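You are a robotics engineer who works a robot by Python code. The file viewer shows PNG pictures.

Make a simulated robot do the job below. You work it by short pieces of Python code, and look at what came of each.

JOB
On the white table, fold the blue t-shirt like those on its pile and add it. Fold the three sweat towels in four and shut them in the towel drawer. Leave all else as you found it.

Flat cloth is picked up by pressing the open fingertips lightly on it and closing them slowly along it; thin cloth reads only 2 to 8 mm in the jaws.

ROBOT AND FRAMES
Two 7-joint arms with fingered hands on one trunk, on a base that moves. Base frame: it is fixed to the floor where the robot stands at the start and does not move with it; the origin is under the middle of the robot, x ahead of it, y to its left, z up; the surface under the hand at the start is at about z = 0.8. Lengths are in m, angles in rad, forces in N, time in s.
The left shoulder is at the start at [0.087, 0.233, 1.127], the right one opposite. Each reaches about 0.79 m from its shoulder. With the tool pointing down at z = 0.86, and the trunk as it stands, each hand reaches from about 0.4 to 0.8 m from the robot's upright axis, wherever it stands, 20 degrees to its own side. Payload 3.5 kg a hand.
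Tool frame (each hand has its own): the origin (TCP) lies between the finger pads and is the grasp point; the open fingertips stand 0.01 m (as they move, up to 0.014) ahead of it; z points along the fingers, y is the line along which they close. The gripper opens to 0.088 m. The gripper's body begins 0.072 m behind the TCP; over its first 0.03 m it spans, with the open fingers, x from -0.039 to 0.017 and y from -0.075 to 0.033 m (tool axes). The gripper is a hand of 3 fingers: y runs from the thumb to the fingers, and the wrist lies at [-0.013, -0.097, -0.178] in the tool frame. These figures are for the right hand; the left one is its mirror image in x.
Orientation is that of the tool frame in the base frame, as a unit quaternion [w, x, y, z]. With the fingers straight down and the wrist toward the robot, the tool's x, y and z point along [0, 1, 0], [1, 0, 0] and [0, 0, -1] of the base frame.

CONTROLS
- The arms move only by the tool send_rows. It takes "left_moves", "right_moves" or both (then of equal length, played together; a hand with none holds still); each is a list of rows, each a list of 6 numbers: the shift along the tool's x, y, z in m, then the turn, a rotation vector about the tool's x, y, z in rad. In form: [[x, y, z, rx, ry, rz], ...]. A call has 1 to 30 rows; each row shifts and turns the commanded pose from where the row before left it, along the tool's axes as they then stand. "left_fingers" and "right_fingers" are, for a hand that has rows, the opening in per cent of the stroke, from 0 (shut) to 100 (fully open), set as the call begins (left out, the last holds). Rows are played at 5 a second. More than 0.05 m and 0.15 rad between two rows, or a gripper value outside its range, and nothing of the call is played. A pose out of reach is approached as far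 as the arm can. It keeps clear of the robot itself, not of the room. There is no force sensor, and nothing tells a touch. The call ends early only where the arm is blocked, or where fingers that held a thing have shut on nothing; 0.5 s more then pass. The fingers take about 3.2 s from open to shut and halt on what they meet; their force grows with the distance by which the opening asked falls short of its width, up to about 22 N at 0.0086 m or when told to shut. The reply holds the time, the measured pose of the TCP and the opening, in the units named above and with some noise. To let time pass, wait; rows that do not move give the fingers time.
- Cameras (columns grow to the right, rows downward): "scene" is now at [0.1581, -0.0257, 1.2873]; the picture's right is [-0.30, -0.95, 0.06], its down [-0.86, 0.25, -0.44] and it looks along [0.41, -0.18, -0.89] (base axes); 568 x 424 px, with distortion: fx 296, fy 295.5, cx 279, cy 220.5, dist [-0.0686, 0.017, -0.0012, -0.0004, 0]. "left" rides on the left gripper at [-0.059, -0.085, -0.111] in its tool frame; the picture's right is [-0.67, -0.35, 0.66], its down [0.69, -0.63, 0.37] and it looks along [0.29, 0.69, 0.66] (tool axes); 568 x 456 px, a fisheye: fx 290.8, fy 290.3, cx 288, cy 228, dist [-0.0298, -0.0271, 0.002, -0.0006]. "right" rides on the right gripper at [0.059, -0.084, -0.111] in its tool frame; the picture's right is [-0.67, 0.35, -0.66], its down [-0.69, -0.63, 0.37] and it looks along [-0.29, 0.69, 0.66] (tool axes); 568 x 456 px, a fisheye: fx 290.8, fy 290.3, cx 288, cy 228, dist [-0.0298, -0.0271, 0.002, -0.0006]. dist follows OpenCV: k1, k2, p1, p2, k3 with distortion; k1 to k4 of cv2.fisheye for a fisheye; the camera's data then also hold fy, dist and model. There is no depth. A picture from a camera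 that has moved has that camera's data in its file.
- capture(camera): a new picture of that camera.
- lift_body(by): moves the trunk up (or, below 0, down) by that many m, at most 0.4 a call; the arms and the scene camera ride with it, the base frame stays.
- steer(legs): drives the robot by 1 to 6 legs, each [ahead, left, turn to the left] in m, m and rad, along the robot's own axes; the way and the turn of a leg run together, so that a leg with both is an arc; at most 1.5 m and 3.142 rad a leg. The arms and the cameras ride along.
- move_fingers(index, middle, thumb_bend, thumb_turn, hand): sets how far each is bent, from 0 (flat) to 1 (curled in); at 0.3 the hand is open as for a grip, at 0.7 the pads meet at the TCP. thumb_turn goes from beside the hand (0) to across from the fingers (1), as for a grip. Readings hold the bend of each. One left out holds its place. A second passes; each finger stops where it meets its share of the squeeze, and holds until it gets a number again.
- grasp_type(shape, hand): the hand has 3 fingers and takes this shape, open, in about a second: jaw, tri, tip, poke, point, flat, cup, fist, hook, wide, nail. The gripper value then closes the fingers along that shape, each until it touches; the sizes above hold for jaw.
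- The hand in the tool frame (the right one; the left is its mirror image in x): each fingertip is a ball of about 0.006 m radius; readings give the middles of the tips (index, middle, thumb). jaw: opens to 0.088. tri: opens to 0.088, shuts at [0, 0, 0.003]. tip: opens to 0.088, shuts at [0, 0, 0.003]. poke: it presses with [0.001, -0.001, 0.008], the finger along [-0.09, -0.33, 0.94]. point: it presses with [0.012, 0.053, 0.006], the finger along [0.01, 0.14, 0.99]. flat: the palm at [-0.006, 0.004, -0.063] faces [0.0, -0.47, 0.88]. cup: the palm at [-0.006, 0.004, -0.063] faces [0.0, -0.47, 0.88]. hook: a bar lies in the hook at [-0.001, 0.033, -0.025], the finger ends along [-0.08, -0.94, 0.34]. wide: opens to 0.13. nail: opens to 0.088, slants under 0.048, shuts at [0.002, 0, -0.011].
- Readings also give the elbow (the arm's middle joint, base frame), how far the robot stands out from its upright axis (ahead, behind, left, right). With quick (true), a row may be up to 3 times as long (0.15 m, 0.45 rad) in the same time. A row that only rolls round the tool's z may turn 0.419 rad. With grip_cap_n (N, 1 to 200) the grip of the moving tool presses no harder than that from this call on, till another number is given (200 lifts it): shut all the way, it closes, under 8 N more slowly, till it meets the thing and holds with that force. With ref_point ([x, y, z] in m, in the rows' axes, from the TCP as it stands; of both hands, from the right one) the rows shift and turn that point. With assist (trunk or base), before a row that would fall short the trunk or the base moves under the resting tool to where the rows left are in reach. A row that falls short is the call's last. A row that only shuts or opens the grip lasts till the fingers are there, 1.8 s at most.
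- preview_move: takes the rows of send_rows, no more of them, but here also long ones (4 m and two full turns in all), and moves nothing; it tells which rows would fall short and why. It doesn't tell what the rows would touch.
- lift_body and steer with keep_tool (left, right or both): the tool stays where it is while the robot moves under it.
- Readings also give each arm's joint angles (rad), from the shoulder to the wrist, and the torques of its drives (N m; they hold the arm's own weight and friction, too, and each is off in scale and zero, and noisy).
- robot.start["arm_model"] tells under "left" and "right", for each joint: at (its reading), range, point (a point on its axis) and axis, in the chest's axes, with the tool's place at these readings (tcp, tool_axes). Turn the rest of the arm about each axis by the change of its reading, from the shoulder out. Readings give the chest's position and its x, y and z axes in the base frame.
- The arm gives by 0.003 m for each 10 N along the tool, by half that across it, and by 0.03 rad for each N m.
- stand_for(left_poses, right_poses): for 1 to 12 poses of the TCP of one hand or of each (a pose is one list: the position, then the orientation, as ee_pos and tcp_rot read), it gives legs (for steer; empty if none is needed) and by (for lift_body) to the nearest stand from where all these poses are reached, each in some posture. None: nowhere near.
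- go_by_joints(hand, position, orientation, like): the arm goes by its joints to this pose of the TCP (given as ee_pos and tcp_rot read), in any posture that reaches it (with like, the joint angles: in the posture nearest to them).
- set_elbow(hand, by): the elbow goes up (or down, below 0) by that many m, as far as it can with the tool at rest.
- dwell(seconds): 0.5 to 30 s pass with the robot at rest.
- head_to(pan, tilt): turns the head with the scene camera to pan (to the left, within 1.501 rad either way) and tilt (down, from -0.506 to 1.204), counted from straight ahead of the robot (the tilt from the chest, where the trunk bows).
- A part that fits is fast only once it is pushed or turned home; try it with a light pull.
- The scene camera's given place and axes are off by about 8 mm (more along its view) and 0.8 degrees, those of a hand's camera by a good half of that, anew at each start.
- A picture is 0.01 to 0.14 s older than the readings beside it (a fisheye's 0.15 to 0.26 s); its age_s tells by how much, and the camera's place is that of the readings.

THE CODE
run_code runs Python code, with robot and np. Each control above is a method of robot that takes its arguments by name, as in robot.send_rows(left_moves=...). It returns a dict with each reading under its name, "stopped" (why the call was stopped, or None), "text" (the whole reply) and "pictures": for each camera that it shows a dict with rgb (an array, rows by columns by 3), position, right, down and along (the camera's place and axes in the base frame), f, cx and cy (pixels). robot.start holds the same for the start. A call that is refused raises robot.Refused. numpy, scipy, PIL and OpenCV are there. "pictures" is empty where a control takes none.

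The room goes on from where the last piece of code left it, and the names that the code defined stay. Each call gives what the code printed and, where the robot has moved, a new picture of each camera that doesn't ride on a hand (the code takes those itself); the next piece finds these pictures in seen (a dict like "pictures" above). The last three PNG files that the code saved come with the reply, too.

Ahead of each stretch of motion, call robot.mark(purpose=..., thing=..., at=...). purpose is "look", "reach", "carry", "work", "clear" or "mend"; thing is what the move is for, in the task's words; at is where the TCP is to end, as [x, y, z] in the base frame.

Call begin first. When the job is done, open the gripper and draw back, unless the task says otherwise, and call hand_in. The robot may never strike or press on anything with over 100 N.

Request:
begin()

```text
The code runs in /workdir/runs/start0.
time: 0.0
left_ee_pos: [0.5433, 0.0383, 1.1047]
left_tcp_rot: [-0.001, 0.707, 0.707, -0.001]
left_gripper_width: 0.0877
left_shape: jaw
left_bend: [0.3, 0.3, 0.3, 0.97]
left_fingertips: [[-0.0049, 0.0494, 0.0027], [0.0087, 0.0499, 0.0031], [0.0007, -0.0507, 0.0011]]
left_joint angles: [1.761, 0.716, -0.894, 1.709, 1.901, -2.241, 2.026]
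left_joint torques: [15.3, 4.26, 5.6, 0.6, -0.37, -0.19, 0.09]
left_elbow: [0.376, 0.309, 1.174]
right_ee_pos: [0.3956, -0.2858, 0.8942]
right_tcp_rot: [0.0, 0.706, 0.708, 0.0]
right_gripper_width: 0.0876
right_shape: jaw
right_bend: [0.3, 0.3, 0.3, 0.97]
right_fingertips: [[0.0043, 0.0493, 0.0024], [-0.0088, 0.0501, 0.0025], [0.0001, -0.0497, 0.0012]]
right_joint angles: [0.278, 1.321, -0.141, 2.517, 1.332, -1.684, 1.548]
right_joint torques: [5.56, 7.93, 4.5, 1.02, -0.37, 0.02, -0.03]
right_elbow: [0.128, -0.527, 1.031]
trunk travel left (down, up): [-0.193, 0.262]
robot x, y, heading: [-0.0009, 0.003, 0.002]
stands out: [0.61, 0.23, 0.37, 0.6]
chest position: [0.028, -0.0012, 1.1139]
chest axes: [[0.983, 0.0002, -0.1836], [0.0, 1.0, 0.0011], [0.1836, -0.0011, 0.983]]
head pan, tilt: [-0.311, 0.935]
at 0 s; pictures: scene
```

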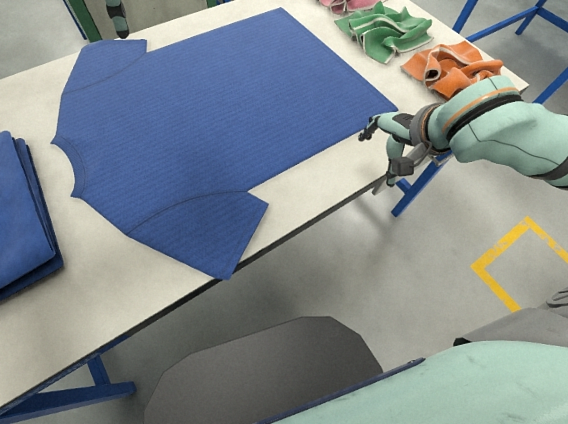

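```python
import numpy as np, cv2, json
from PIL import Image
print(robot.start.keys())
for k,v in robot.start.items():
    if k not in ('pictures','text'): print(k, v)
print({k:(v if k!='rgb' else v.shape) for k,v in robot.start['pictures']['scene'].items()})
def save(p,name,s=2):
    im=Image.fromarray(p['rgb']); im=im.resize((im.width*s,im.height*s),Image.LANCZOS); im.save(name)
for c in ['scene','left','right']:
    r=robot.capture(camera=c)
    p=r['pictures'][c]
    print(c,{k:(v if k!='rgb' else v.shape) for k,v in p.items()})
    save(p,c+'.png')
```

```text
dict_keys(['stopped', 'text', 'time', 'left_ee_pos', 'left_tcp_rot', 'left_gripper_width', 'left_shape', 'left_bend', 'left_fingertips', 'left_joint angles', 'left_joint torques', 'left_elbow', 'right_ee_pos', 'right_tcp_rot', 'right_gripper_width', 'right_shape', 'right_bend', 'right_fingertips', 'right_joint angles', 'right_joint torques', 'right_elbow', 'trunk travel left (down, up)', 'robot x, y, heading', 'stands out', 'chest position', 'chest axes', 'head pan, tilt', 'pictures', 'arm_model'])
stopped None
time 0.0
left_ee_pos [0.5433, 0.0383, 1.1047]
left_tcp_rot [-0.001, 0.707, 0.707, -0.001]
left_gripper_width 0.0877
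left_shape jaw
left_bend [0.3, 0.3, 0.3, 0.97]
left_fingertips [[-0.0049, 0.0494, 0.0027], [0.0087, 0.0499, 0.0031], [0.0007, -0.0507, 0.0011]]
left_joint angles [1.761, 0.716, -0.894, 1.709, 1.901, -2.241, 2.026]
left_joint torques [15.3, 4.26, 5.6, 0.6, -0.37, -0.19, 0.09]
left_elbow [0.376, 0.309, 1.174]
right_ee_pos [0.3956, -0.2858, 0.8942]
right_tcp_rot [0.0, 0.706, 0.708, 0.0]
right_gripper_width 0.0876
right_shape jaw
right_bend [0.3, 0.3, 0.3, 0.97]
right_fingertips [[0.0043, 0.0493, 0.0024], [-0.0088, 0.0501, 0.0025], [0.0001, -0.0497, 0.0012]]
right_joint angles [0.278, 1.321, -0.141, 2.517, 1.332, -1.684, 1.548]
right_joint torques [5.56, 7.93, 4.5, 1.02, -0.37, 0.02, -0.03]
right_elbow [0.128, -0.527, 1.031]
trunk travel left (down, up) [-0.193, 0.262]
robot x, y, heading [-0.0009, 0.003, 0.002]
stands out [0.61, 0.23, 0.37, 0.6]
chest position [0.028, -0.0012, 1.1139]
chest axes [[0.983, 0.0002, -0.1836], [0.0, 1.0, 0.0011], [0.1836, -0.0011, 0.983]]
head pan, tilt [-0.311, 0.935]
arm_model {'left': {'at': [1.76191, 0.71576, -0.89378, 1.70885, 1.90119, -2.24135, 2.0272], 'range': [[-1.15192, 2.96706], [-0.40143, 2.56563], [-2.56563, 2.56563], [0.03491, 2.51327], [-2.86234, 2.86234], [-2.86234, 2.86234], [-3.00197, 3.00197]], 'point': [[0.0363, 0.1742, 0.0005], [0.0558, 0.2346, 0.0232], [0.1369, 0.2648, 0.0492], [0.3315, 0.3099, 0.1224], [0.3637, 0.232, 0.1682], [0.376, 0.0536, 0.2444], [0.4166, 0.0535, 0.2074]], 'axis': [[0.0007, -0.9557, -0.2945], [-0.193, -0.2891, 0.9377], [-0.8974, -0.3346, -0.2878], [0.399, -0.3366, -0.8529], [-0.0632, 0.9179, -0.3918], [-0.893, 0.3814, -0.2389], [-0.7396, 0.0013, 0.673]], 'slides': [False, False, False, False, False, False, False], 'tcp': [0.5042, 0.0406, 0.0877], 'tool_axes': [[0.0002, 1.0, -0.0016], [0.9826, 0.0001,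 0.1857], [0.1857, -0.0017, -0.9826]]}, 'right': {'at': [0.27733, 1.32209, -0.1419, 2.51764, 1.33221, -1.68477, 1.54793], 'range': [[-1.15192, 2.96706], [-0.40143, 2.56563], [-2.56563, 2.56563], [0.03491, 2.51327], [-2.86234, 2.86234], [-2.86234, 2.86234], [-3.00197, 3.00197]], 'point': [[0.0362, -0.1718, 0.0009], [0.0417, -0.239, 0.0017], [0.0546, -0.326, -0.0187], [0.1133, -0.5258, -0.0625], [0.1808, -0.4616, -0.0396], [0.27, -0.2963, 0.0106], [0.3107, -0.2964, -0.0263]], 'axis': [[-0.0011, -0.955, 0.2965], [-0.961, -0.081, -0.2645], [0.1434, -0.9636, -0.2257], [-0.0983, -0.2408, 0.9656], [0.459, 0.8499, 0.2587], [0.9524, -0.0185, 0.3042], [0.74, -0.0009, -0.6727]], 'slides': [False, False, False, False, False, False, False], 'tcp': [0.3983, -0.2839, -0.1461], 'tool_axes': [[-0.0007, 1.0, -0.0021], [0.9825, 0.0011, 0.1861], [0.1861, -0.002, -0.9825]]}}
{'position': array([ 0.1581, -0.0257,  1.2873]), 'right': array([-0.2998, -0.9524,  0.055 ]), 'down': array([-0.8622,  0.2459, -0.4428]), 'along': array([ 0.4083, -0.1802, -0.8949]), 'f': 296.0, 'cx': 279.0, 'cy': 220.5, 'fy': 295.5, 'dist': array([-0.0686,  0.017 , -0.0012, -0.0004,  0.    ]), 'model': 'radial', 'age_s': 0.037, 'rgb': (424, 568, 3)}
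scene {'position': array([ 0.1581, -0.0257,  1.2873]), 'right': array([-0.2998, -0.9524,  0.055 ]), 'down': array([-0.8622,  0.2459, -0.4428]), 'along': array([ 0.4083, -0.1802, -0.8949]), 'f': 296.0, 'cx': 279.0, 'cy': 220.5, 'fy': 295.5, 'dist': array([-0.0686,  0.017 , -0.0012, -0.0004,  0.    ]), 'model': 'radial', 'age_s': 0.037, 'rgb': (424, 568, 3)}
left {'position': array([ 0.4595, -0.0208,  1.216 ]), 'right': array([-0.3479, -0.6696, -0.6561]), 'down': array([-0.6302,  0.6853, -0.3651]), 'along': array([ 0.694 ,  0.2865, -0.6604]), 'f': 290.8, 'cx': 288.0, 'cy': 228.0, 'fy': 290.3, 'dist': array([-0.0298, -0.0271,  0.002 , -0.0006]), 'model': 'fisheye', 'age_s': 0.174, 'rgb': (456, 568, 3)}
right {'position': array([ 0.3115, -0.2278,  1.0048]), 'right': array([ 0.3498, -0.6693,  0.6554]), 'down': array([-0.6281, -0.6866, -0.3661]), 'along': array([ 0.6952, -0.2836, -0.6606]), 'f': 290.8, 'cx': 288.0, 'cy': 228.0, 'fy': 290.3, 'dist': array([-0.0298, -0.0271,  0.002 , -0.0006]), 'model': 'fisheye', 'age_s': 0.199, 'rgb': (456, 568, 3)}
at 0 s; pictures: scene.png, left.png, right.png
```

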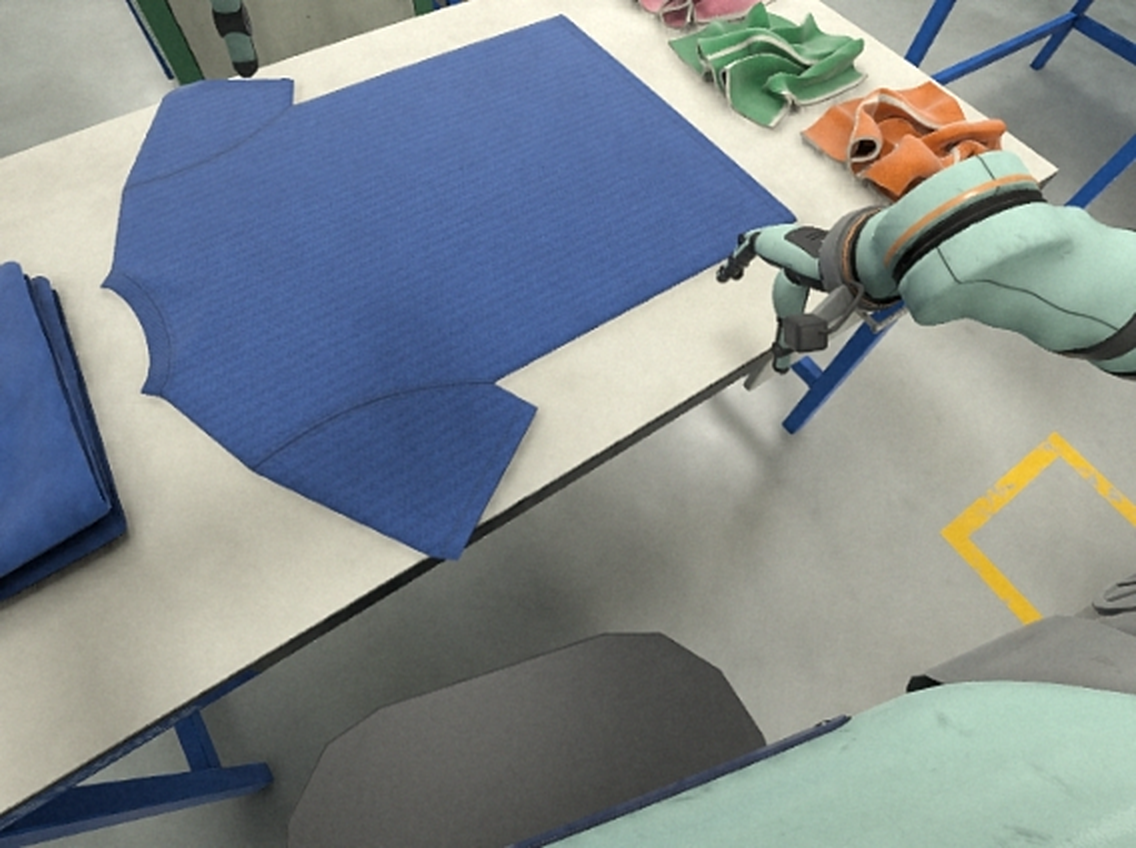

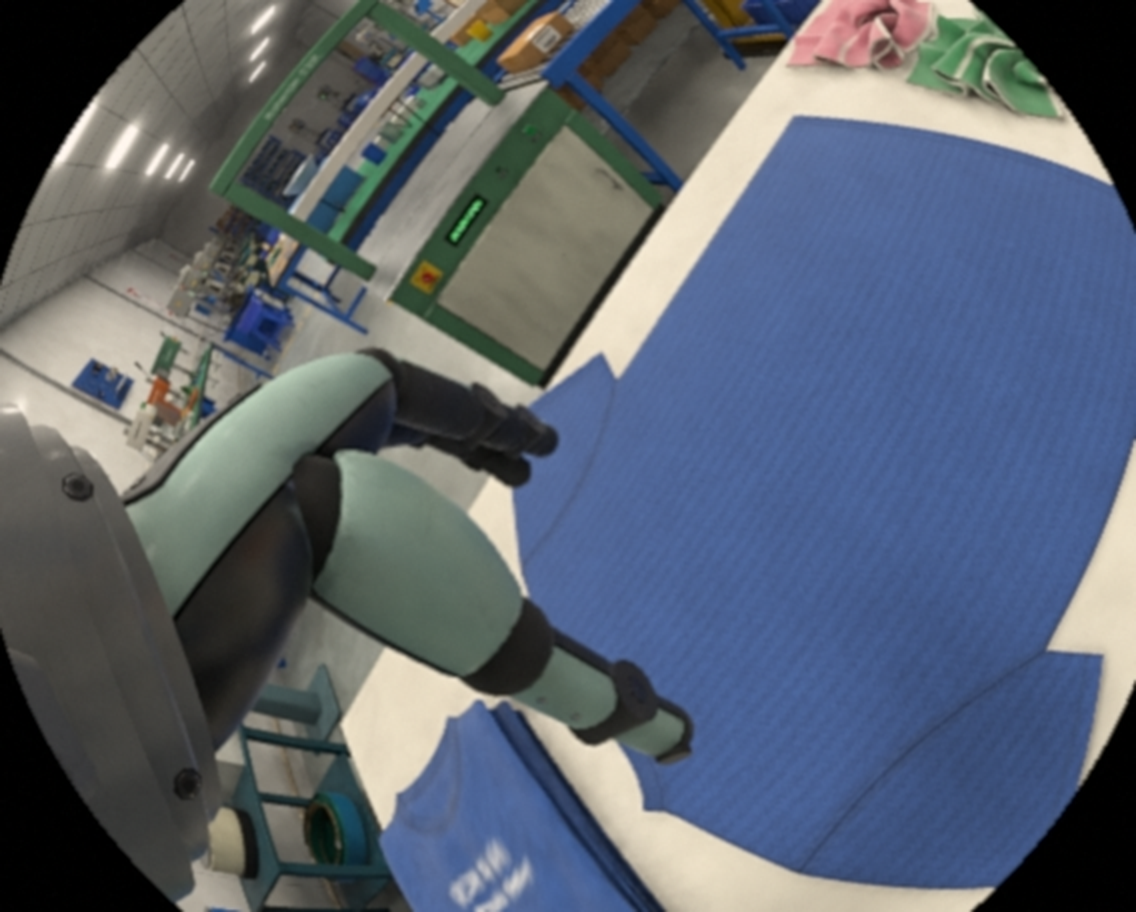

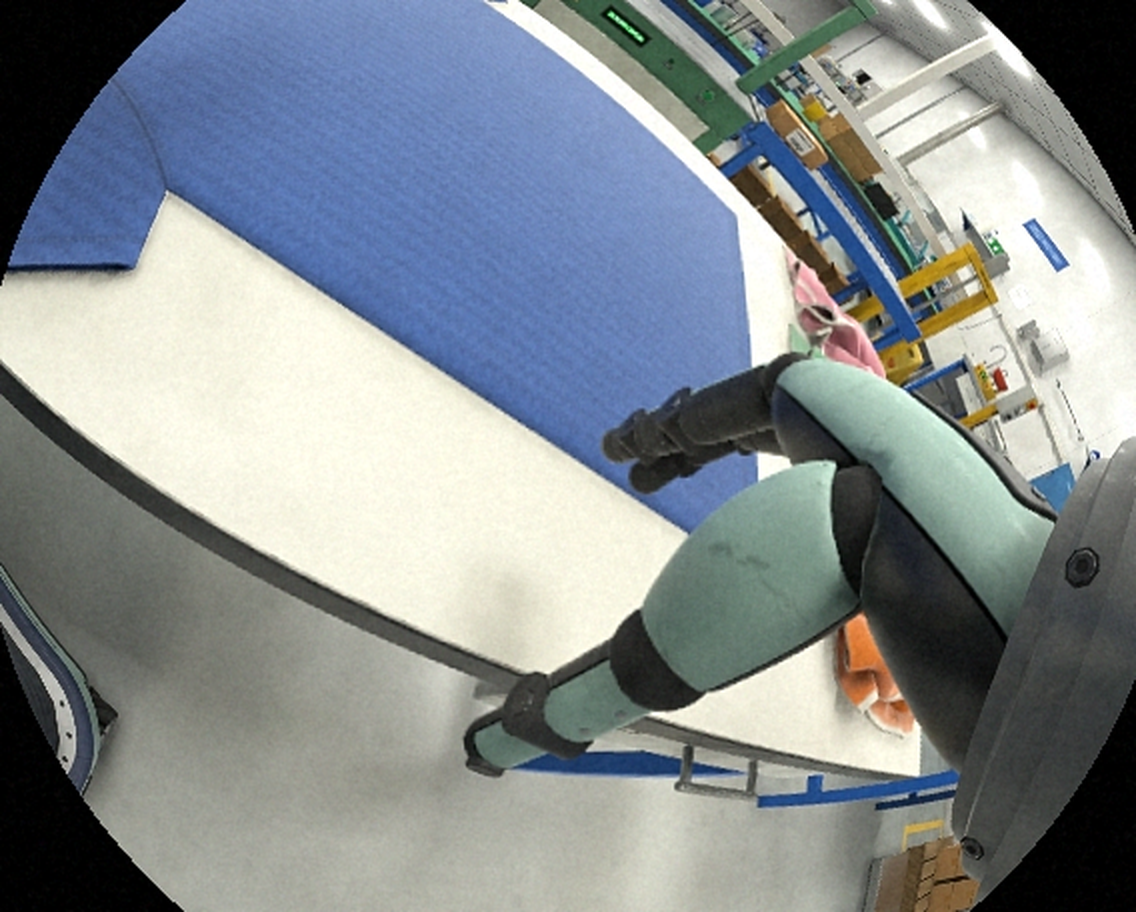

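```python
from scipy.spatial.transform import Rotation as Rot
def KD(p):
    return np.array([[p['f'],0,p['cx']],[0,p.get('fy',p['f']),p['cy']],[0,0,1.]]), np.array(p['dist'],float)
def Rc(p): return np.stack([p['right'],p['down'],p['along']],1)
def ray(p,u,v):
    K,D=KD(p); pt=np.array([[[u,v]]],float)
    if p['model']=='fisheye':
        x=(u-K[0,2])/K[0,0]; y=(v-K[1,2])/K[1,1]; td=np.hypot(x,y); t=td
        for _ in range(20):
            f=t*(1+D[0]*t**2+D[1]*t**4+D[2]*t**6+D[3]*t**8)-td
            df=1+3*D[0]*t**2+5*D[1]*t**4+7*D[2]*t**6+9*D[3]*t**8
            t-=f/df
        d=np.array([np.sin(t)*x/max(td,1e-9),np.sin(t)*y/max(td,1e-9),np.cos(t)])
    else:
        n=cv2.undistortPointsIter(pt,K,D,None,None,(3,50,1e-9))[0,0]; d=np.array([n[0],n[1],1.])
    d=Rc(p)@d; return d/np.linalg.norm(d)
def hit(p,u,v,z):
    d=ray(p,u,v); o=np.array(p['position']); return o+d*(z-o[2])/d[2]
def proj(p,P):
    P=np.atleast_2d(np.array(P,float)); K,D=KD(p); c=(P-np.array(p['position']))@Rc(p)
    if p['model']=='fisheye':
        r=np.hypot(c[:,0],c[:,1]); t=np.arctan2(r,c[:,2]); td=t*(1+D[0]*t**2+D[1]*t**4+D[2]*t**6+D[3]*t**8)
        td=np.where(t>1.3,50,td)
        s=td/np.maximum(r,1e-9); x=c[:,0]*s; y=c[:,1]*s
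    else:
        zz=np.maximum(c[:,2],1e-6); a=c[:,0]/zz; b=c[:,1]/zz; r2=a*a+b*b
        k=1+D[0]*r2+D[1]*r2**2+D[4]*r2**3
        x=a*k+2*D[2]*a*b+D[3]*(r2+2*a*a); y=b*k+D[2]*(r2+2*b*b)+2*D[3]*a*b
        x=np.where(c[:,2]<=0.01,99,x)
    return np.stack([K[0,0]*x+K[0,2],K[1,1]*y+K[1,2]],1)
def tri(obs):
    A=np.zeros((3,3)); b=np.zeros(3)
    for p,u,v in obs:
        d=ray(p,u,v); M=np.eye(3)-np.outer(d,d); A+=M; b+=M@np.array(p['position'])
    X=np.linalg.solve(A,b)
    return X,[float(np.linalg.norm(np.cross(X-np.array(p['position']),ray(p,u,v)))) for p,u,v in obs]
def ortho(p,z,xr,yr,ppm=800,name=None,grid=0.1,marks=None):
    # up = +x, left = +y
    H=int((xr[1]-xr[0])*ppm); W=int((yr[1]-yr[0])*ppm)
    X=xr[1]-(np.arange(H)+.5)/ppm; Y=yr[1]-(np.arange(W)+.5)/ppm
    XX,YY=np.meshgrid(X,Y,indexing='ij')
    uv=proj(p,np.stack([XX.ravel(),YY.ravel(),np.full(H*W,z)],1)).reshape(H,W,2).astype(np.float32)
    im=cv2.remap(p['rgb'],uv[...,0],uv[...,1],cv2.INTER_CUBIC)
    raw=im.copy()
    if grid:
        ov=im.copy()
        for x in np.arange(np.ceil(xr[0]/grid-1e-6)*grid,xr[1]+1e-6,grid):
            r=int((xr[1]-x)*ppm); cv2.line(ov,(0,r),(W,r),(255,0,0),1); cv2.putText(im,'%.2f'%x,(2,r-2),0,0.4,(255,255,0),1); cv2.putText(ov,'%.2f'%x,(2,r-2),0,0.4,(255,255,0),1)
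        for y in np.arange(np.ceil(yr[0]/grid-1e-6)*grid,yr[1]+1e-6,grid):
            c=int((yr[1]-y)*ppm); cv2.line(ov,(c,0),(c,H),(255,0,0),1); cv2.putText(im,'%.2f'%y,(c+2,12),0,0.4,(255,255,0),1); cv2.putText(ov,'%.2f'%y,(c+2,12),0,0.4,(255,255,0),1)
        im=cv2.addWeighted(im,0.65,ov,0.35,0)
    for m in (marks if marks is not None else []):
        cv2.circle(im,(int((yr[1]-m[1])*ppm),int((xr[1]-m[0])*ppm)),4,(255,255,0),1)
    if name: Image.fromarray(im).save(name)
    return raw
def cap(c='scene'):
    return robot.capture(camera=c)['pictures'][c]
S0=cap(); L0=cap('left'); R0=cap('right')
robot.mark(purpose='look',thing='pile of folded t-shirts',at=[0.5433,0.0383,1.1047])
r=robot.head_to(pan=0.65,tilt=0.8)
print(r['text'])
S1=cap(); save(S1,'s1.png')
```

```text
time: 1.6
left_ee_pos: [0.5434, 0.0386, 1.1047]
left_tcp_rot: [-0.001, 0.707, 0.707, 0.0]
left_gripper_width: 0.0877
left_shape: jaw
left_bend: [0.3, 0.3, 0.3, 0.97]
left_fingertips: [[-0.0049, 0.0494, 0.0027], [0.0087, 0.0499, 0.0031], [0.0007, -0.0507, 0.0011]]
left_joint angles: [1.763, 0.716, -0.894, 1.707, 1.902, -2.241, 2.026]
left_joint torques: [14.86, 4.03, 5.23, 1.06, -0.39, -0.17, -0.01]
left_elbow: [0.376, 0.309, 1.174]
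right_ee_pos: [0.3957, -0.2863, 0.8944]
right_tcp_rot: [-0.001, 0.706, 0.708, 0.0]
right_gripper_width: 0.0877
right_shape: jaw
right_bend: [0.3, 0.3, 0.3, 0.97]
right_fingertips: [[0.0043, 0.0493, 0.0024], [-0.0088, 0.0501, 0.0025], [0.0001, -0.0497, 0.0012]]
right_joint angles: [0.276, 1.323, -0.138, 2.517, 1.335, -1.682, 1.545]
right_joint torques: [5.39, 8.01, 4.55, 0.93, -0.31, 0.01, -0.03]
right_elbow: [0.128, -0.527, 1.032]
trunk travel left (down, up): [-0.193, 0.262]
robot x, y, heading: [-0.0009, 0.003, 0.002]
stands out: [0.61, 0.23, 0.37, 0.6]
chest position: [0.0281, -0.0012, 1.1139]
chest axes: [[0.983, 0.0002, -0.1836], [0.0, 1.0, 0.001], [0.1836, -0.001, 0.983]]
head pan, tilt: [0.648, 0.798]
at 2 s; pictures: scene, s1.png
```

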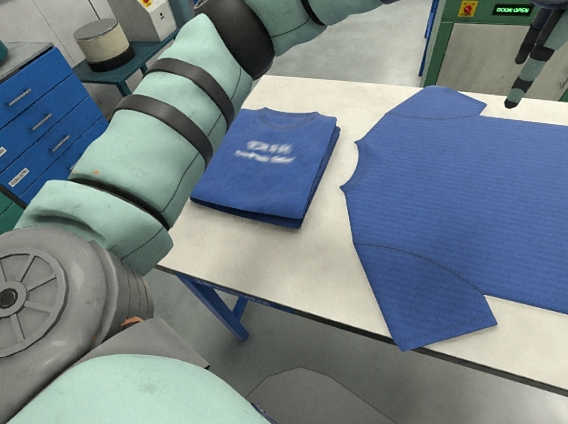

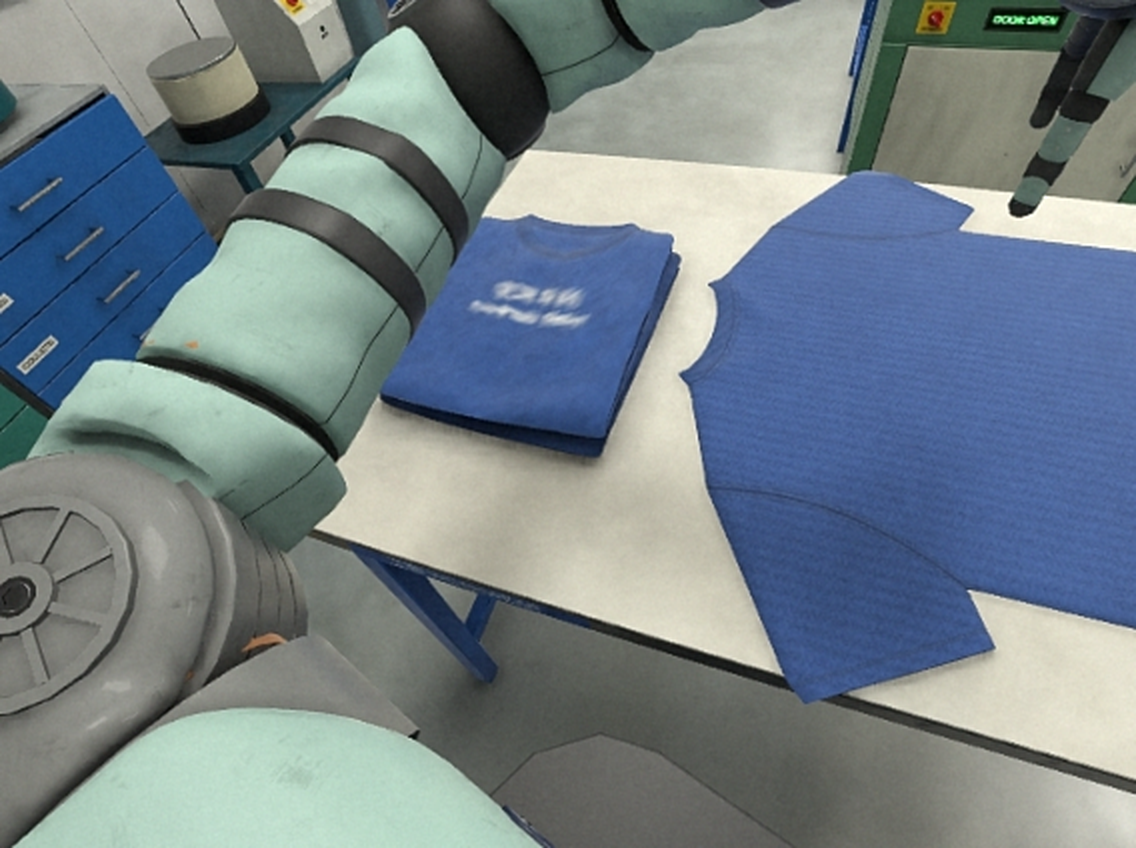

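```python
robot.mark(purpose='look',thing='sweat towels and towel drawer',at=[0.3956,-0.2858,0.8942])
r=robot.head_to(pan=-0.7,tilt=0.65)
S2=cap(); save(S2,'s2.png')
ortho(S1,0.8,(0.1,1.3),(-0.3,1.1),700,'o1.png')
ortho(S0,0.8,(0.1,1.3),(-1.0,0.6),700,'o0.png')
```

```text
at 4 s; pictures: scene, s2.png, o1.png, o0.png
```

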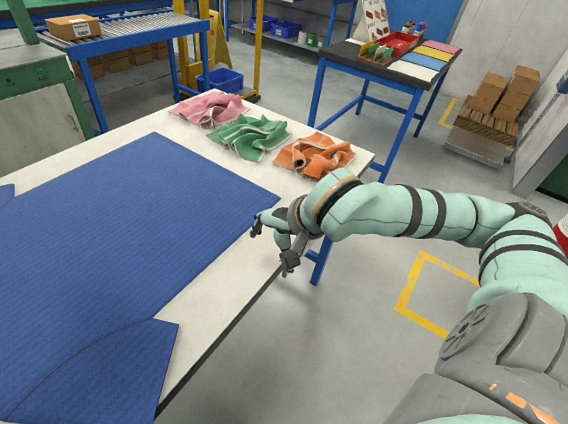

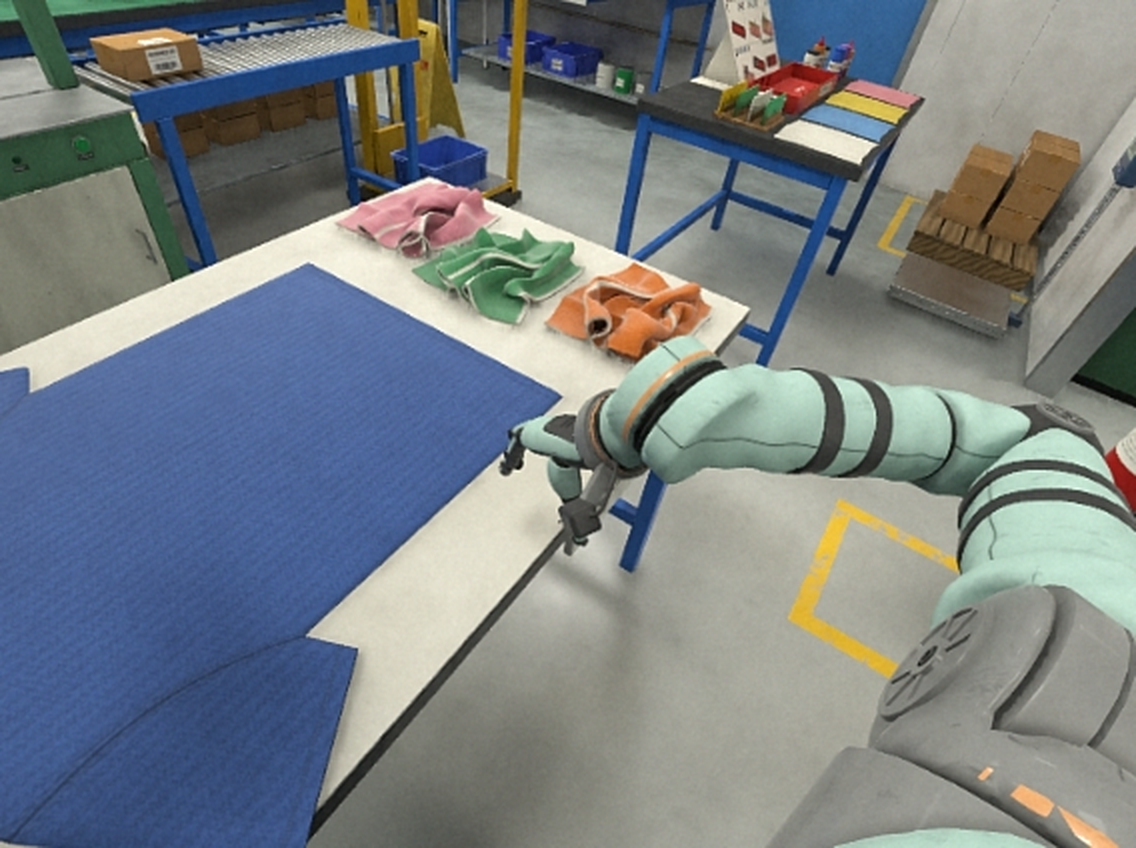

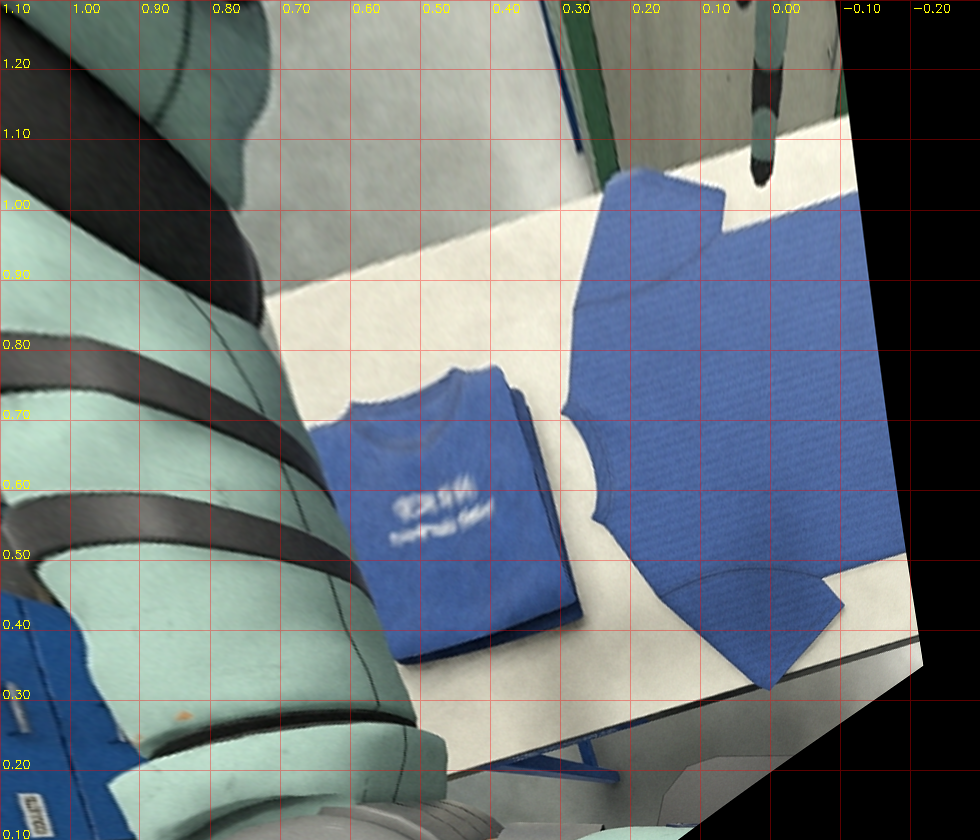

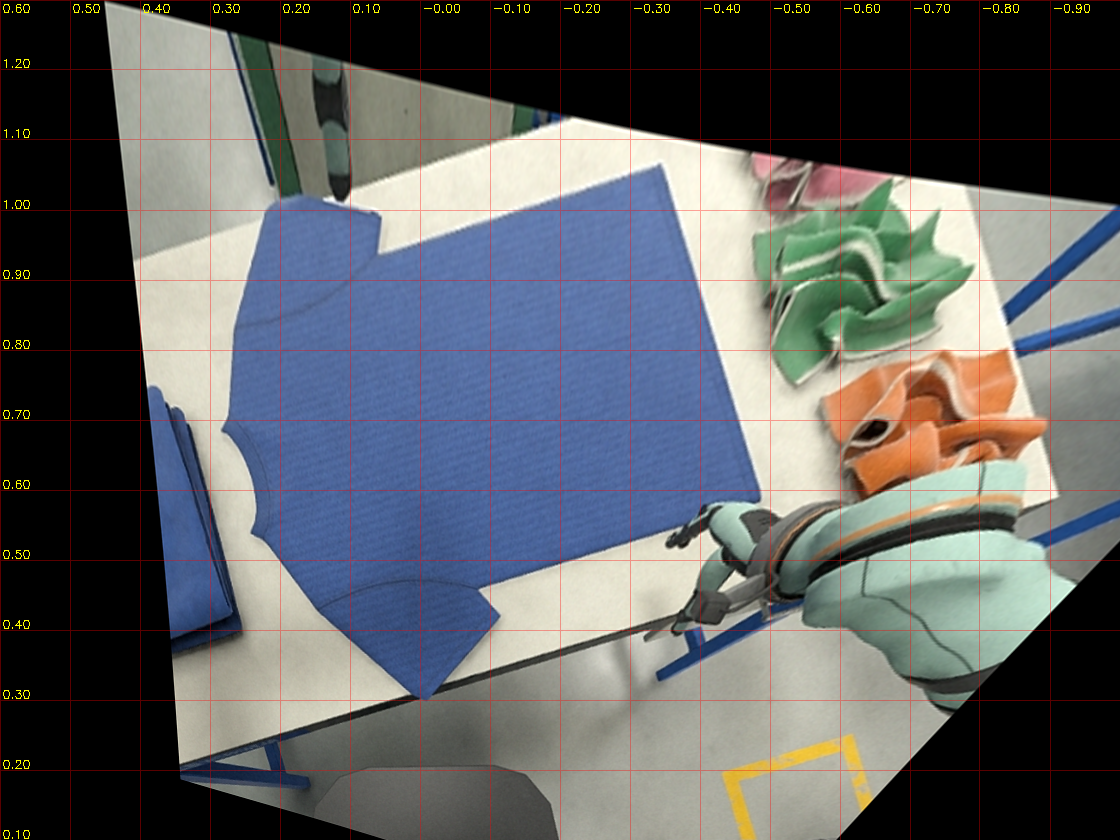

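```python
from scipy.optimize import least_squares
def h2(U,V): return ((U+.5)/2-.5,(V+.5)/2-.5)
pics={'S0':S0,'S1':S1,'S2':S2,'L0':L0,'R0':R0}
camof={'S':0,'L':1,'R':2}
pts={
'A':dict(S0=(142,391),S1=(680,375),L0=(645,808)),
'B':dict(S0=(102,286),S1=(709,284)),
'C':dict(S0=(252,469),S1=(708,487),L0=(802,871),S2=(14,841)),
'D':dict(S0=(458,559),S1=(806,703)),
'E':dict(S0=(537,407),S1=(995,649),L0=(1102,655),R0=(134,267),S2=(357,649)),
'F':dict(S0=(497,382),S1=(969,589),L0=(1047,651),R0=(167,191),S2=(307,636)),
'G':dict(S0=(796,219),S2=(561,397)),
'H':dict(S0=(561,14),S2=(309,263),L0=(796,116),R0=(736,215)),
'I':dict(S0=(294,104),S1=(961,230),L0=(617,379),S2=(30,392)),
'J':dict(S0=(293,79),S1=(973,208),L0=(602,352),S2=(27,368)),
'K':dict(S0=(124,190),S1=(772,227)),
'T':dict(S0=(1058,171),S2=(750,308),R0=(919,775)),
}
def corr(p,e):
    q=dict(p); R=Rc(p); q['position']=np.array(p['position'])+R@e[:3]
    R2=R@Rot.from_rotvec(e[3:6]).as_matrix(); q['right'],q['down'],q['along']=R2.T
    return q
names=list(pts)
def res(x):
    E=x[:18].reshape(3,6); z=x[18]; P=x[19:].reshape(-1,2); out=[]
    cp={k:corr(p,E[camof[k[0]]]) for k,p in pics.items()}
    for n,xy in zip(names,P):
        for k,uv in pts[n].items():
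            out+=list((proj(cp[k],[*xy,z-(0.003 if n=='T' else 0)])[0]-h2(*uv))/0.7)
    out+=list(E[0]/np.array([.005,.005,.008,.009,.009,.009]))+list(E[1]/np.array([.003,.003,.004,.005,.005,.005]))+list(E[2]/np.array([.003,.003,.004,.005,.005,.005]))
    return np.array(out)
x0=np.concatenate([np.zeros(18),[0.8]]+[hit(S0,*h2(*pts[n]['S0']),0.8)[:2] for n in names])
s=least_squares(res,x0)
np.set_printoptions(precision=4,suppress=True,linewidth=160)
print(s.x[:18].reshape(3,6),s.x[18], np.sqrt(np.mean(s.fun**2)))
cov=np.linalg.inv(s.jac.T@s.jac); print(np.sqrt(np.diag(cov))[:19])
for n,xy in zip(names,s.x[19:].reshape(-1,2)): print(n,xy)
print(s.fun.round(1))
for k,p in pics.items(): print(k,p['position'])
```

```text
[[-0.0083  0.0052 -0.005  -0.0066 -0.0048  0.0179]
 [ 0.0016 -0.0025 -0.0022  0.001   0.0046 -0.0001]
 [-0.0024 -0.      0.0001  0.0024 -0.005  -0.0018]] 0.8043285171367226 0.6019799350213998
[0.0012 0.0019 0.0014 0.0024 0.0022 0.0019 0.0021 0.0021 0.0025 0.0033 0.0038 0.0029 0.0023 0.002  0.003  0.0032 0.0036 0.0026 0.0037]
A [0.5386 0.2516]
B [0.6847 0.2919]
C [0.4249 0.1569]
D [0.2938 0.0042]
E [ 0.4114 -0.1014]
F [ 0.4488 -0.0713]
G [ 0.5653 -0.4661]
H [ 1.0392 -0.3355]
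I [0.9296 0.0641]
J [0.9823 0.0602]
K [0.8269 0.2715]
T [ 0.5603 -0.8775]
[ 0.2 -0.   0.1 -1.   0.3  0.5 -0.3  0.1  0.3  0.2  1.5  0.4  0.8  1.2 -0.8  0.5 -1.3 -0.6 -0.  -0.2 -0.1  0.2  0.1  0.6 -0.3 -0.9 -0.6  0.   0.1  0.4  0.8
 -0.3 -1.2  0.8 -0.1  0.9  0.5 -0.9 -0.  -0.4 -0.2 -0.4 -0.2  0.3  0.2 -0.4  0.7 -0.   0.  -0.2 -0.1 -0.  -0.5 -0.4 -0.3 -0.3 -1.  -0.7  0.9 -0.3  0.4  0.1
 -0.5  0.2  0.3  0.3  0.  -0.1  0.  -0.1 -0.5  0.6  0.9 -0.2 -0.1 -0.6  0.2  0.5 -0.1  0.1 -1.7  1.  -0.6 -0.7 -0.5  2.   0.5 -0.8 -0.6  0.2  0.9 -0.  -0.8
 -0.   0.   0.5 -1.  -0.4]
S0 [ 0.1581 -0.0257  1.2873]
S1 [0.1546 0.0517 1.2997]
S2 [ 0.1595 -0.0626  1.3124]
L0 [ 0.4595 -0.0208  1.216 ]
R0 [ 0.3115 -0.2278  1.0048]
at 4 s; pictures: none, as the robot has not moved
```

```python
ECAM={'scene':s.x[0:6].copy(),'left':s.x[6:12].copy(),'right':s.x[12:18].copy()}
def cap(c='scene'):
    p=robot.capture(camera=c)['pictures'][c]; q=corr(p,ECAM[c]); q['raw']=p; return q
cS0,cS1,cS2=[corr(p,ECAM['scene']) for p in (S0,S1,S2)]; cL0=corr(L0,ECAM['left']); cR0=corr(R0,ECAM['right'])
def crop(p,box,name,s=5):
    im=Image.fromarray(p['rgb']).crop(box); im.resize((im.width*s,im.height*s),Image.LANCZOS).save(name)
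crop(S1,(170,80,370,250),'c1.png',6)
ortho(cS2,0.801,(0.2,1.4),(-1.0,0.2),850,'o2.png')
crop(L0,(170,330,370,456),'c2.png',6)
for n,uv in dict(bl=(383,397),br=(603,437),tr=(671,235),c1=(530,215),c2=(634,225),low_br=(601,456)).items():
    print(n,[hit(cS1,*h2(*uv),z).round(3) for z in (0.80,0.82,0.84)])
print(tri([(cS1,*h2(671,235)),(cS0,*h2(15,263)),(cL0,*h2(481,701))]))
print(tri([(cS1,*h2(603,437)),(cS0,*h2(108,510))]))
print(tri([(cS1,*h2(634,225)),(cL0,*h2(448,718))]))
print(tri([(cS1,*h2(530,215)),(cL0,*h2(397,794))]))
```

```text
bl [array([0.343, 0.532, 0.8  ]), array([0.335, 0.513, 0.82 ]), array([0.327, 0.494, 0.84 ])]
br [array([0.426, 0.279, 0.8  ]), array([0.415, 0.27 , 0.82 ]), array([0.404, 0.261, 0.84 ])]
tr [array([0.755, 0.385, 0.8  ]), array([0.731, 0.372, 0.82 ]), array([0.707, 0.359, 0.84 ])]
c1 [array([0.707, 0.593, 0.8  ]), array([0.685, 0.571, 0.82 ]), array([0.662, 0.55 , 0.84 ])]
c2 [array([0.753, 0.442, 0.8  ]), array([0.728, 0.427, 0.82 ]), array([0.704, 0.411, 0.84 ])]
low_br [array([0.405, 0.268, 0.8  ]), array([0.395, 0.259, 0.82 ]), array([0.384, 0.251, 0.84 ])]
(array([0.7113, 0.3605, 0.8343]), [0.00201872464714691, 0.0010789396415540674, 0.0010220013676088822])
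(array([0.4043, 0.2619, 0.8388]), [1.8244067581252145e-05, 1.8244067581298434e-05])
(array([0.7237, 0.4243, 0.8254]), [0.0013872296328253236, 0.0013872296328253538])
(array([0.6835, 0.5701, 0.8208]), [0.000400889927919522, 0.00040088992791960853])
at 4 s; pictures: c1.png, o2.png, c2.png
```

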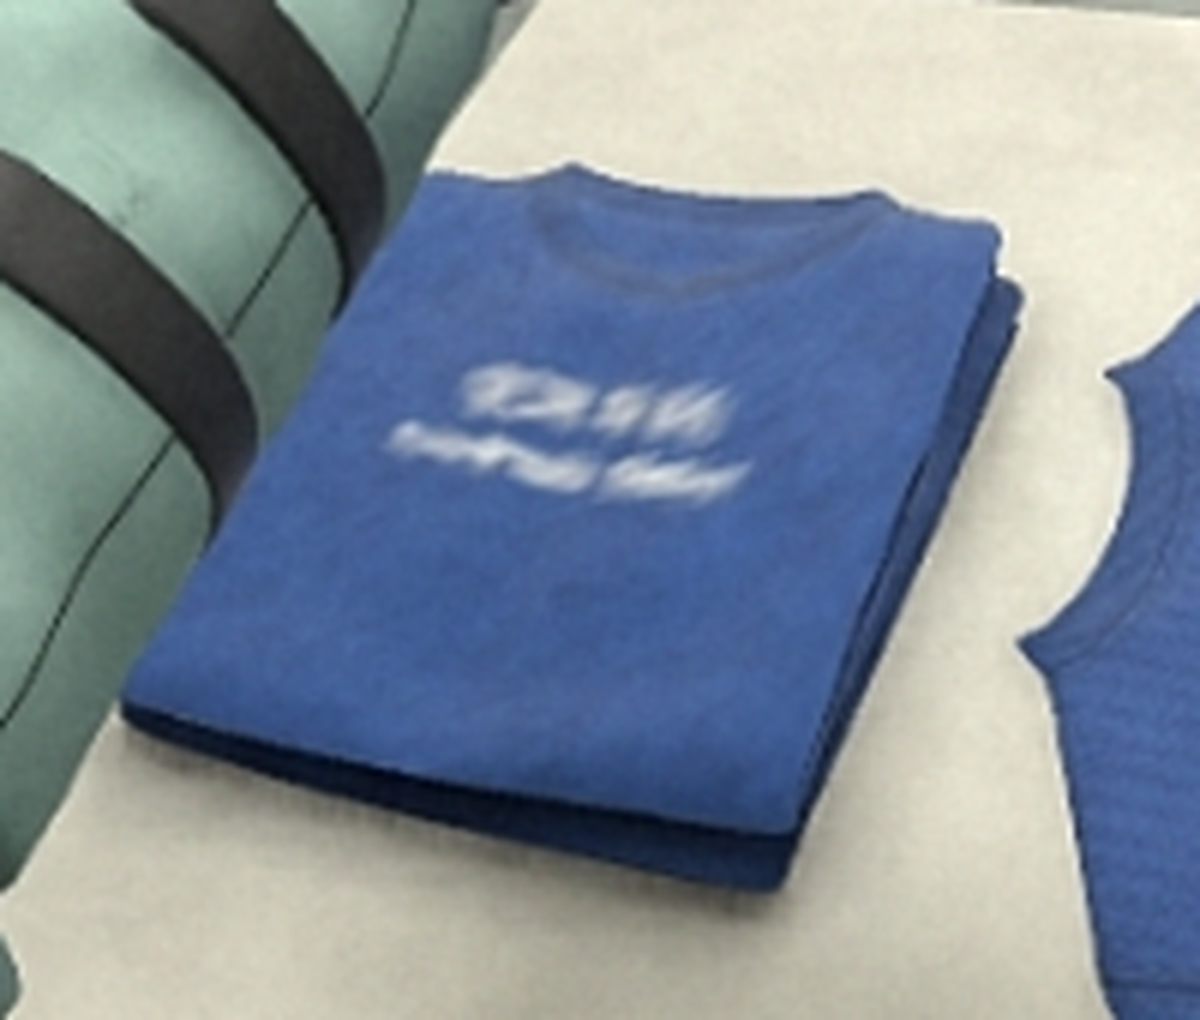

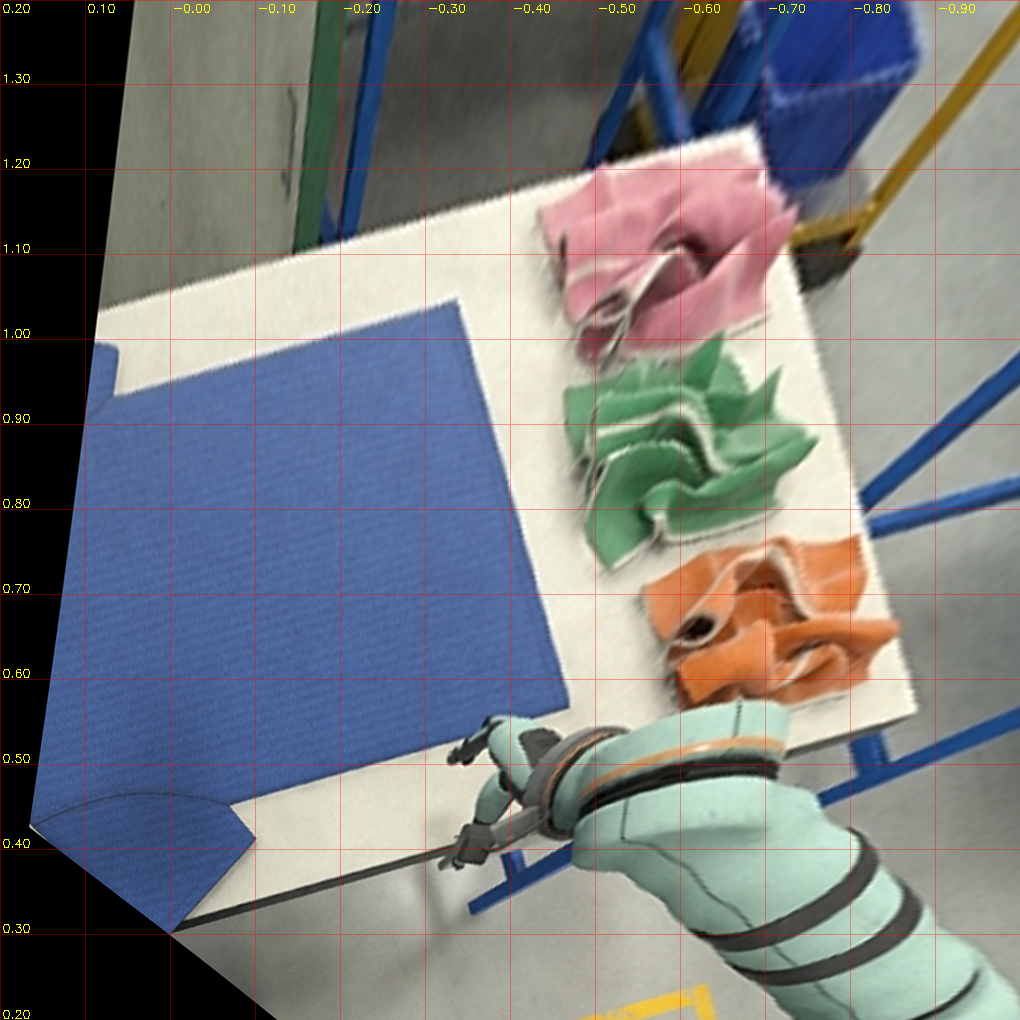

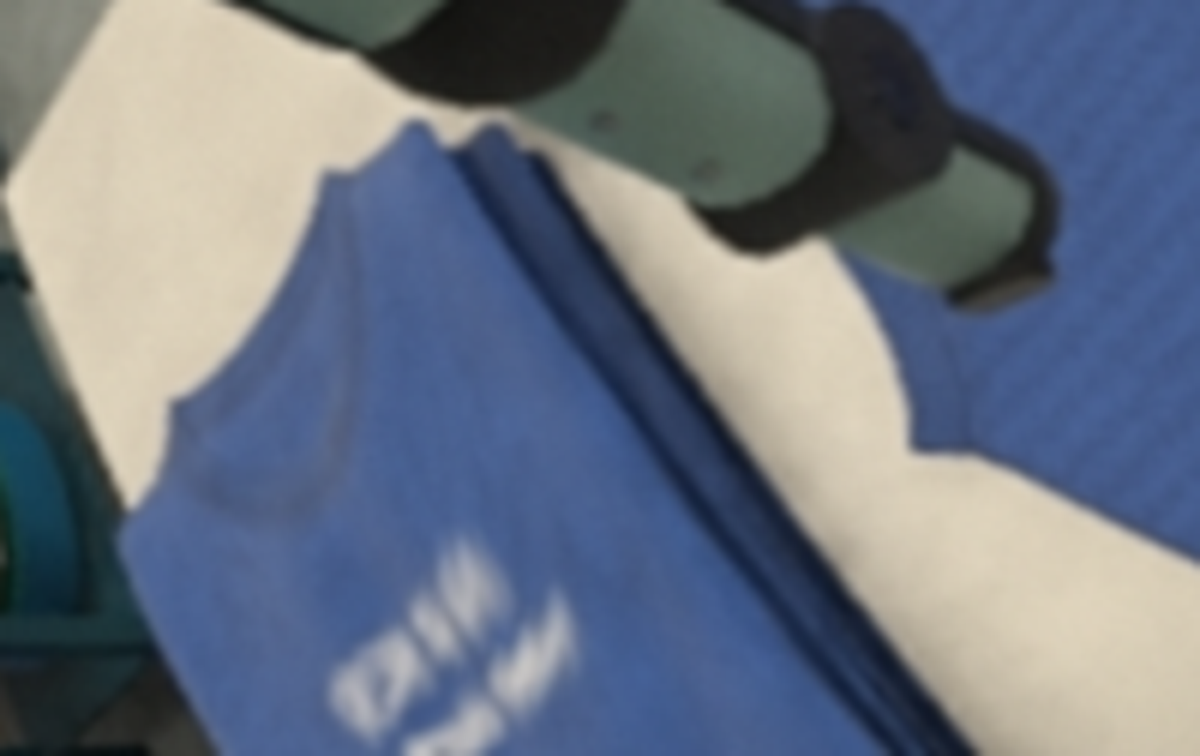

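```python
# table edges
e1=[hit(cS0,*h2(*uv),0.80) for uv in [(0,812),(300,631),(600,455),(770,349),(1058,171)]]
e2=[hit(cS1,*h2(*uv),0.80) for uv in [(315,529),(560,603),(1000,742),(1135,780)]]
P=np.array(e1+e2); k=np.polyfit(P[:,1],P[:,0],1); TH=float(np.arctan(-k[0])); print(k,TH,(P[:,0]-np.polyval(k,P[:,1])))
TH=0.279
U=np.array([np.cos(TH),np.sin(TH),0]); V=np.array([-np.sin(TH),np.cos(TH),0]); Z=np.array([0,0,1.])
RT=np.stack([U,V,Z],1)
def W(u,v,z): return RT@np.array([u,v,z],float)
def T(p): return RT.T@np.array(p,float)
for n,xy in zip(names,s.x[19:].reshape(-1,2)): print(n,T([*xy,0.804]))
print([T(p).round(3) for p in P])
print('far',[T(hit(cS1,*h2(*uv),0.8)).round(3) for uv in [(527,150),(800,169),(1130,203)]],T(hit(cS2,*h2(428,177),0.8)))
def q2R(q): return Rot.from_quat([q[1],q[2],q[3],q[0]]).as_matrix()
def R2q(R):
    x,y,z,w=Rot.from_matrix(R).as_quat(); return [float(w),float(x),float(y),float(z)]
RD=np.array([[0,1,0],[1,0,0],[0,0,-1.]]).T
def ori(yaw=0,pitch=0,roll=0):
    # yaw about vertical from the table's u axis; pitch>0 points the fingers forward (toward tool y); roll about the closing line
    return Rot.from_rotvec([0,0,TH+yaw]).as_matrix()@RD@Rot.from_rotvec([-pitch,0,0]).as_matrix()@Rot.from_rotvec([0,roll,0]).as_matrix()
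def pose(p,R): return [float(a) for a in p]+R2q(R)
for uu,uh in [(0.8,0.75),(0.9,0.85),(0.95,0.89),(0.99,0.89)]:
    try:
        r=robot.stand_for(left_poses=[pose(W(uu,-0.11,0.81),ori())],right_poses=[pose(W(uh,-0.58,0.81),ori())])
        print(uu,r)
    except Exception as e: print(e)
print(ori(pitch=0.3))
```

```text
[-0.2804  0.3125] 0.2733358183461248 [ 0.      0.0014 -0.0025 -0.0003  0.0012 -0.0014  0.0036 -0.0017 -0.0002]
A [0.587  0.0936 0.804 ]
B [0.7386 0.092  0.804 ]
C [0.4517 0.0339 0.804 ]
D [ 0.2836 -0.0769  0.804 ]
E [ 0.3675 -0.2107  0.804 ]
F [ 0.4118 -0.1921  0.804 ]
G [ 0.4151 -0.6038  0.804 ]
H [ 0.9066 -0.6087  0.804 ]
I [ 0.9114 -0.1944  0.804 ]
J [ 0.9609 -0.2127  0.804 ]
K [0.8697 0.0333 0.804 ]
T [ 0.297  -0.9979  0.804 ]
[array([0.303, 0.292, 0.8  ]), array([0.303, 0.058, 0.8  ]), array([ 0.297, -0.233,  0.8  ]), array([ 0.298, -0.451,  0.8  ]), array([ 0.296, -0.999,  0.8  ]), array([0.302, 0.4  , 0.8  ]), array([0.305, 0.134, 0.8  ]), array([ 0.298, -0.215,  0.8  ]), array([ 0.299, -0.301,  0.8  ])]
far [array([1.018, 0.45 , 0.8  ]), array([1.024, 0.015, 0.8  ]), array([ 1.019, -0.403,  0.8  ])] [ 1.0151 -1.0016  0.8   ]
0.8 {'stopped': None, 'text': 'legs: [[0.225, -0.075, 0.0]]\nby: -0.1', 'legs': [[0.225, -0.075, 0.0]], 'by': -0.1, 'pictures': {}}
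0.9 {'stopped': None, 'text': 'legs: [[0.225, -0.15, 0.0], [0.0, 0.0, 0.262]]\nby: -0.1', 'legs': [[0.225, -0.15, 0.0], [0.0, 0.0, 0.262]], 'by': -0.1, 'pictures': {}}
0.95 {'stopped': None, 'text': 'legs: [[0.225, -0.15, 0.0], [0.0, 0.0, 0.262]]\nby: -0.1', 'legs': [[0.225, -0.15, 0.0], [0.0, 0.0, 0.262]], 'by': -0.1, 'pictures': {}}
0.99 {'stopped': None, 'text': 'legs: None\nby: None', 'legs': None, 'by': None, 'pictures': {}}
[[-0.2754  0.9184  0.2841]
 [ 0.9613  0.2631  0.0814]
 [ 0.      0.2955 -0.9553]]
at 4 s; pictures: scene
```

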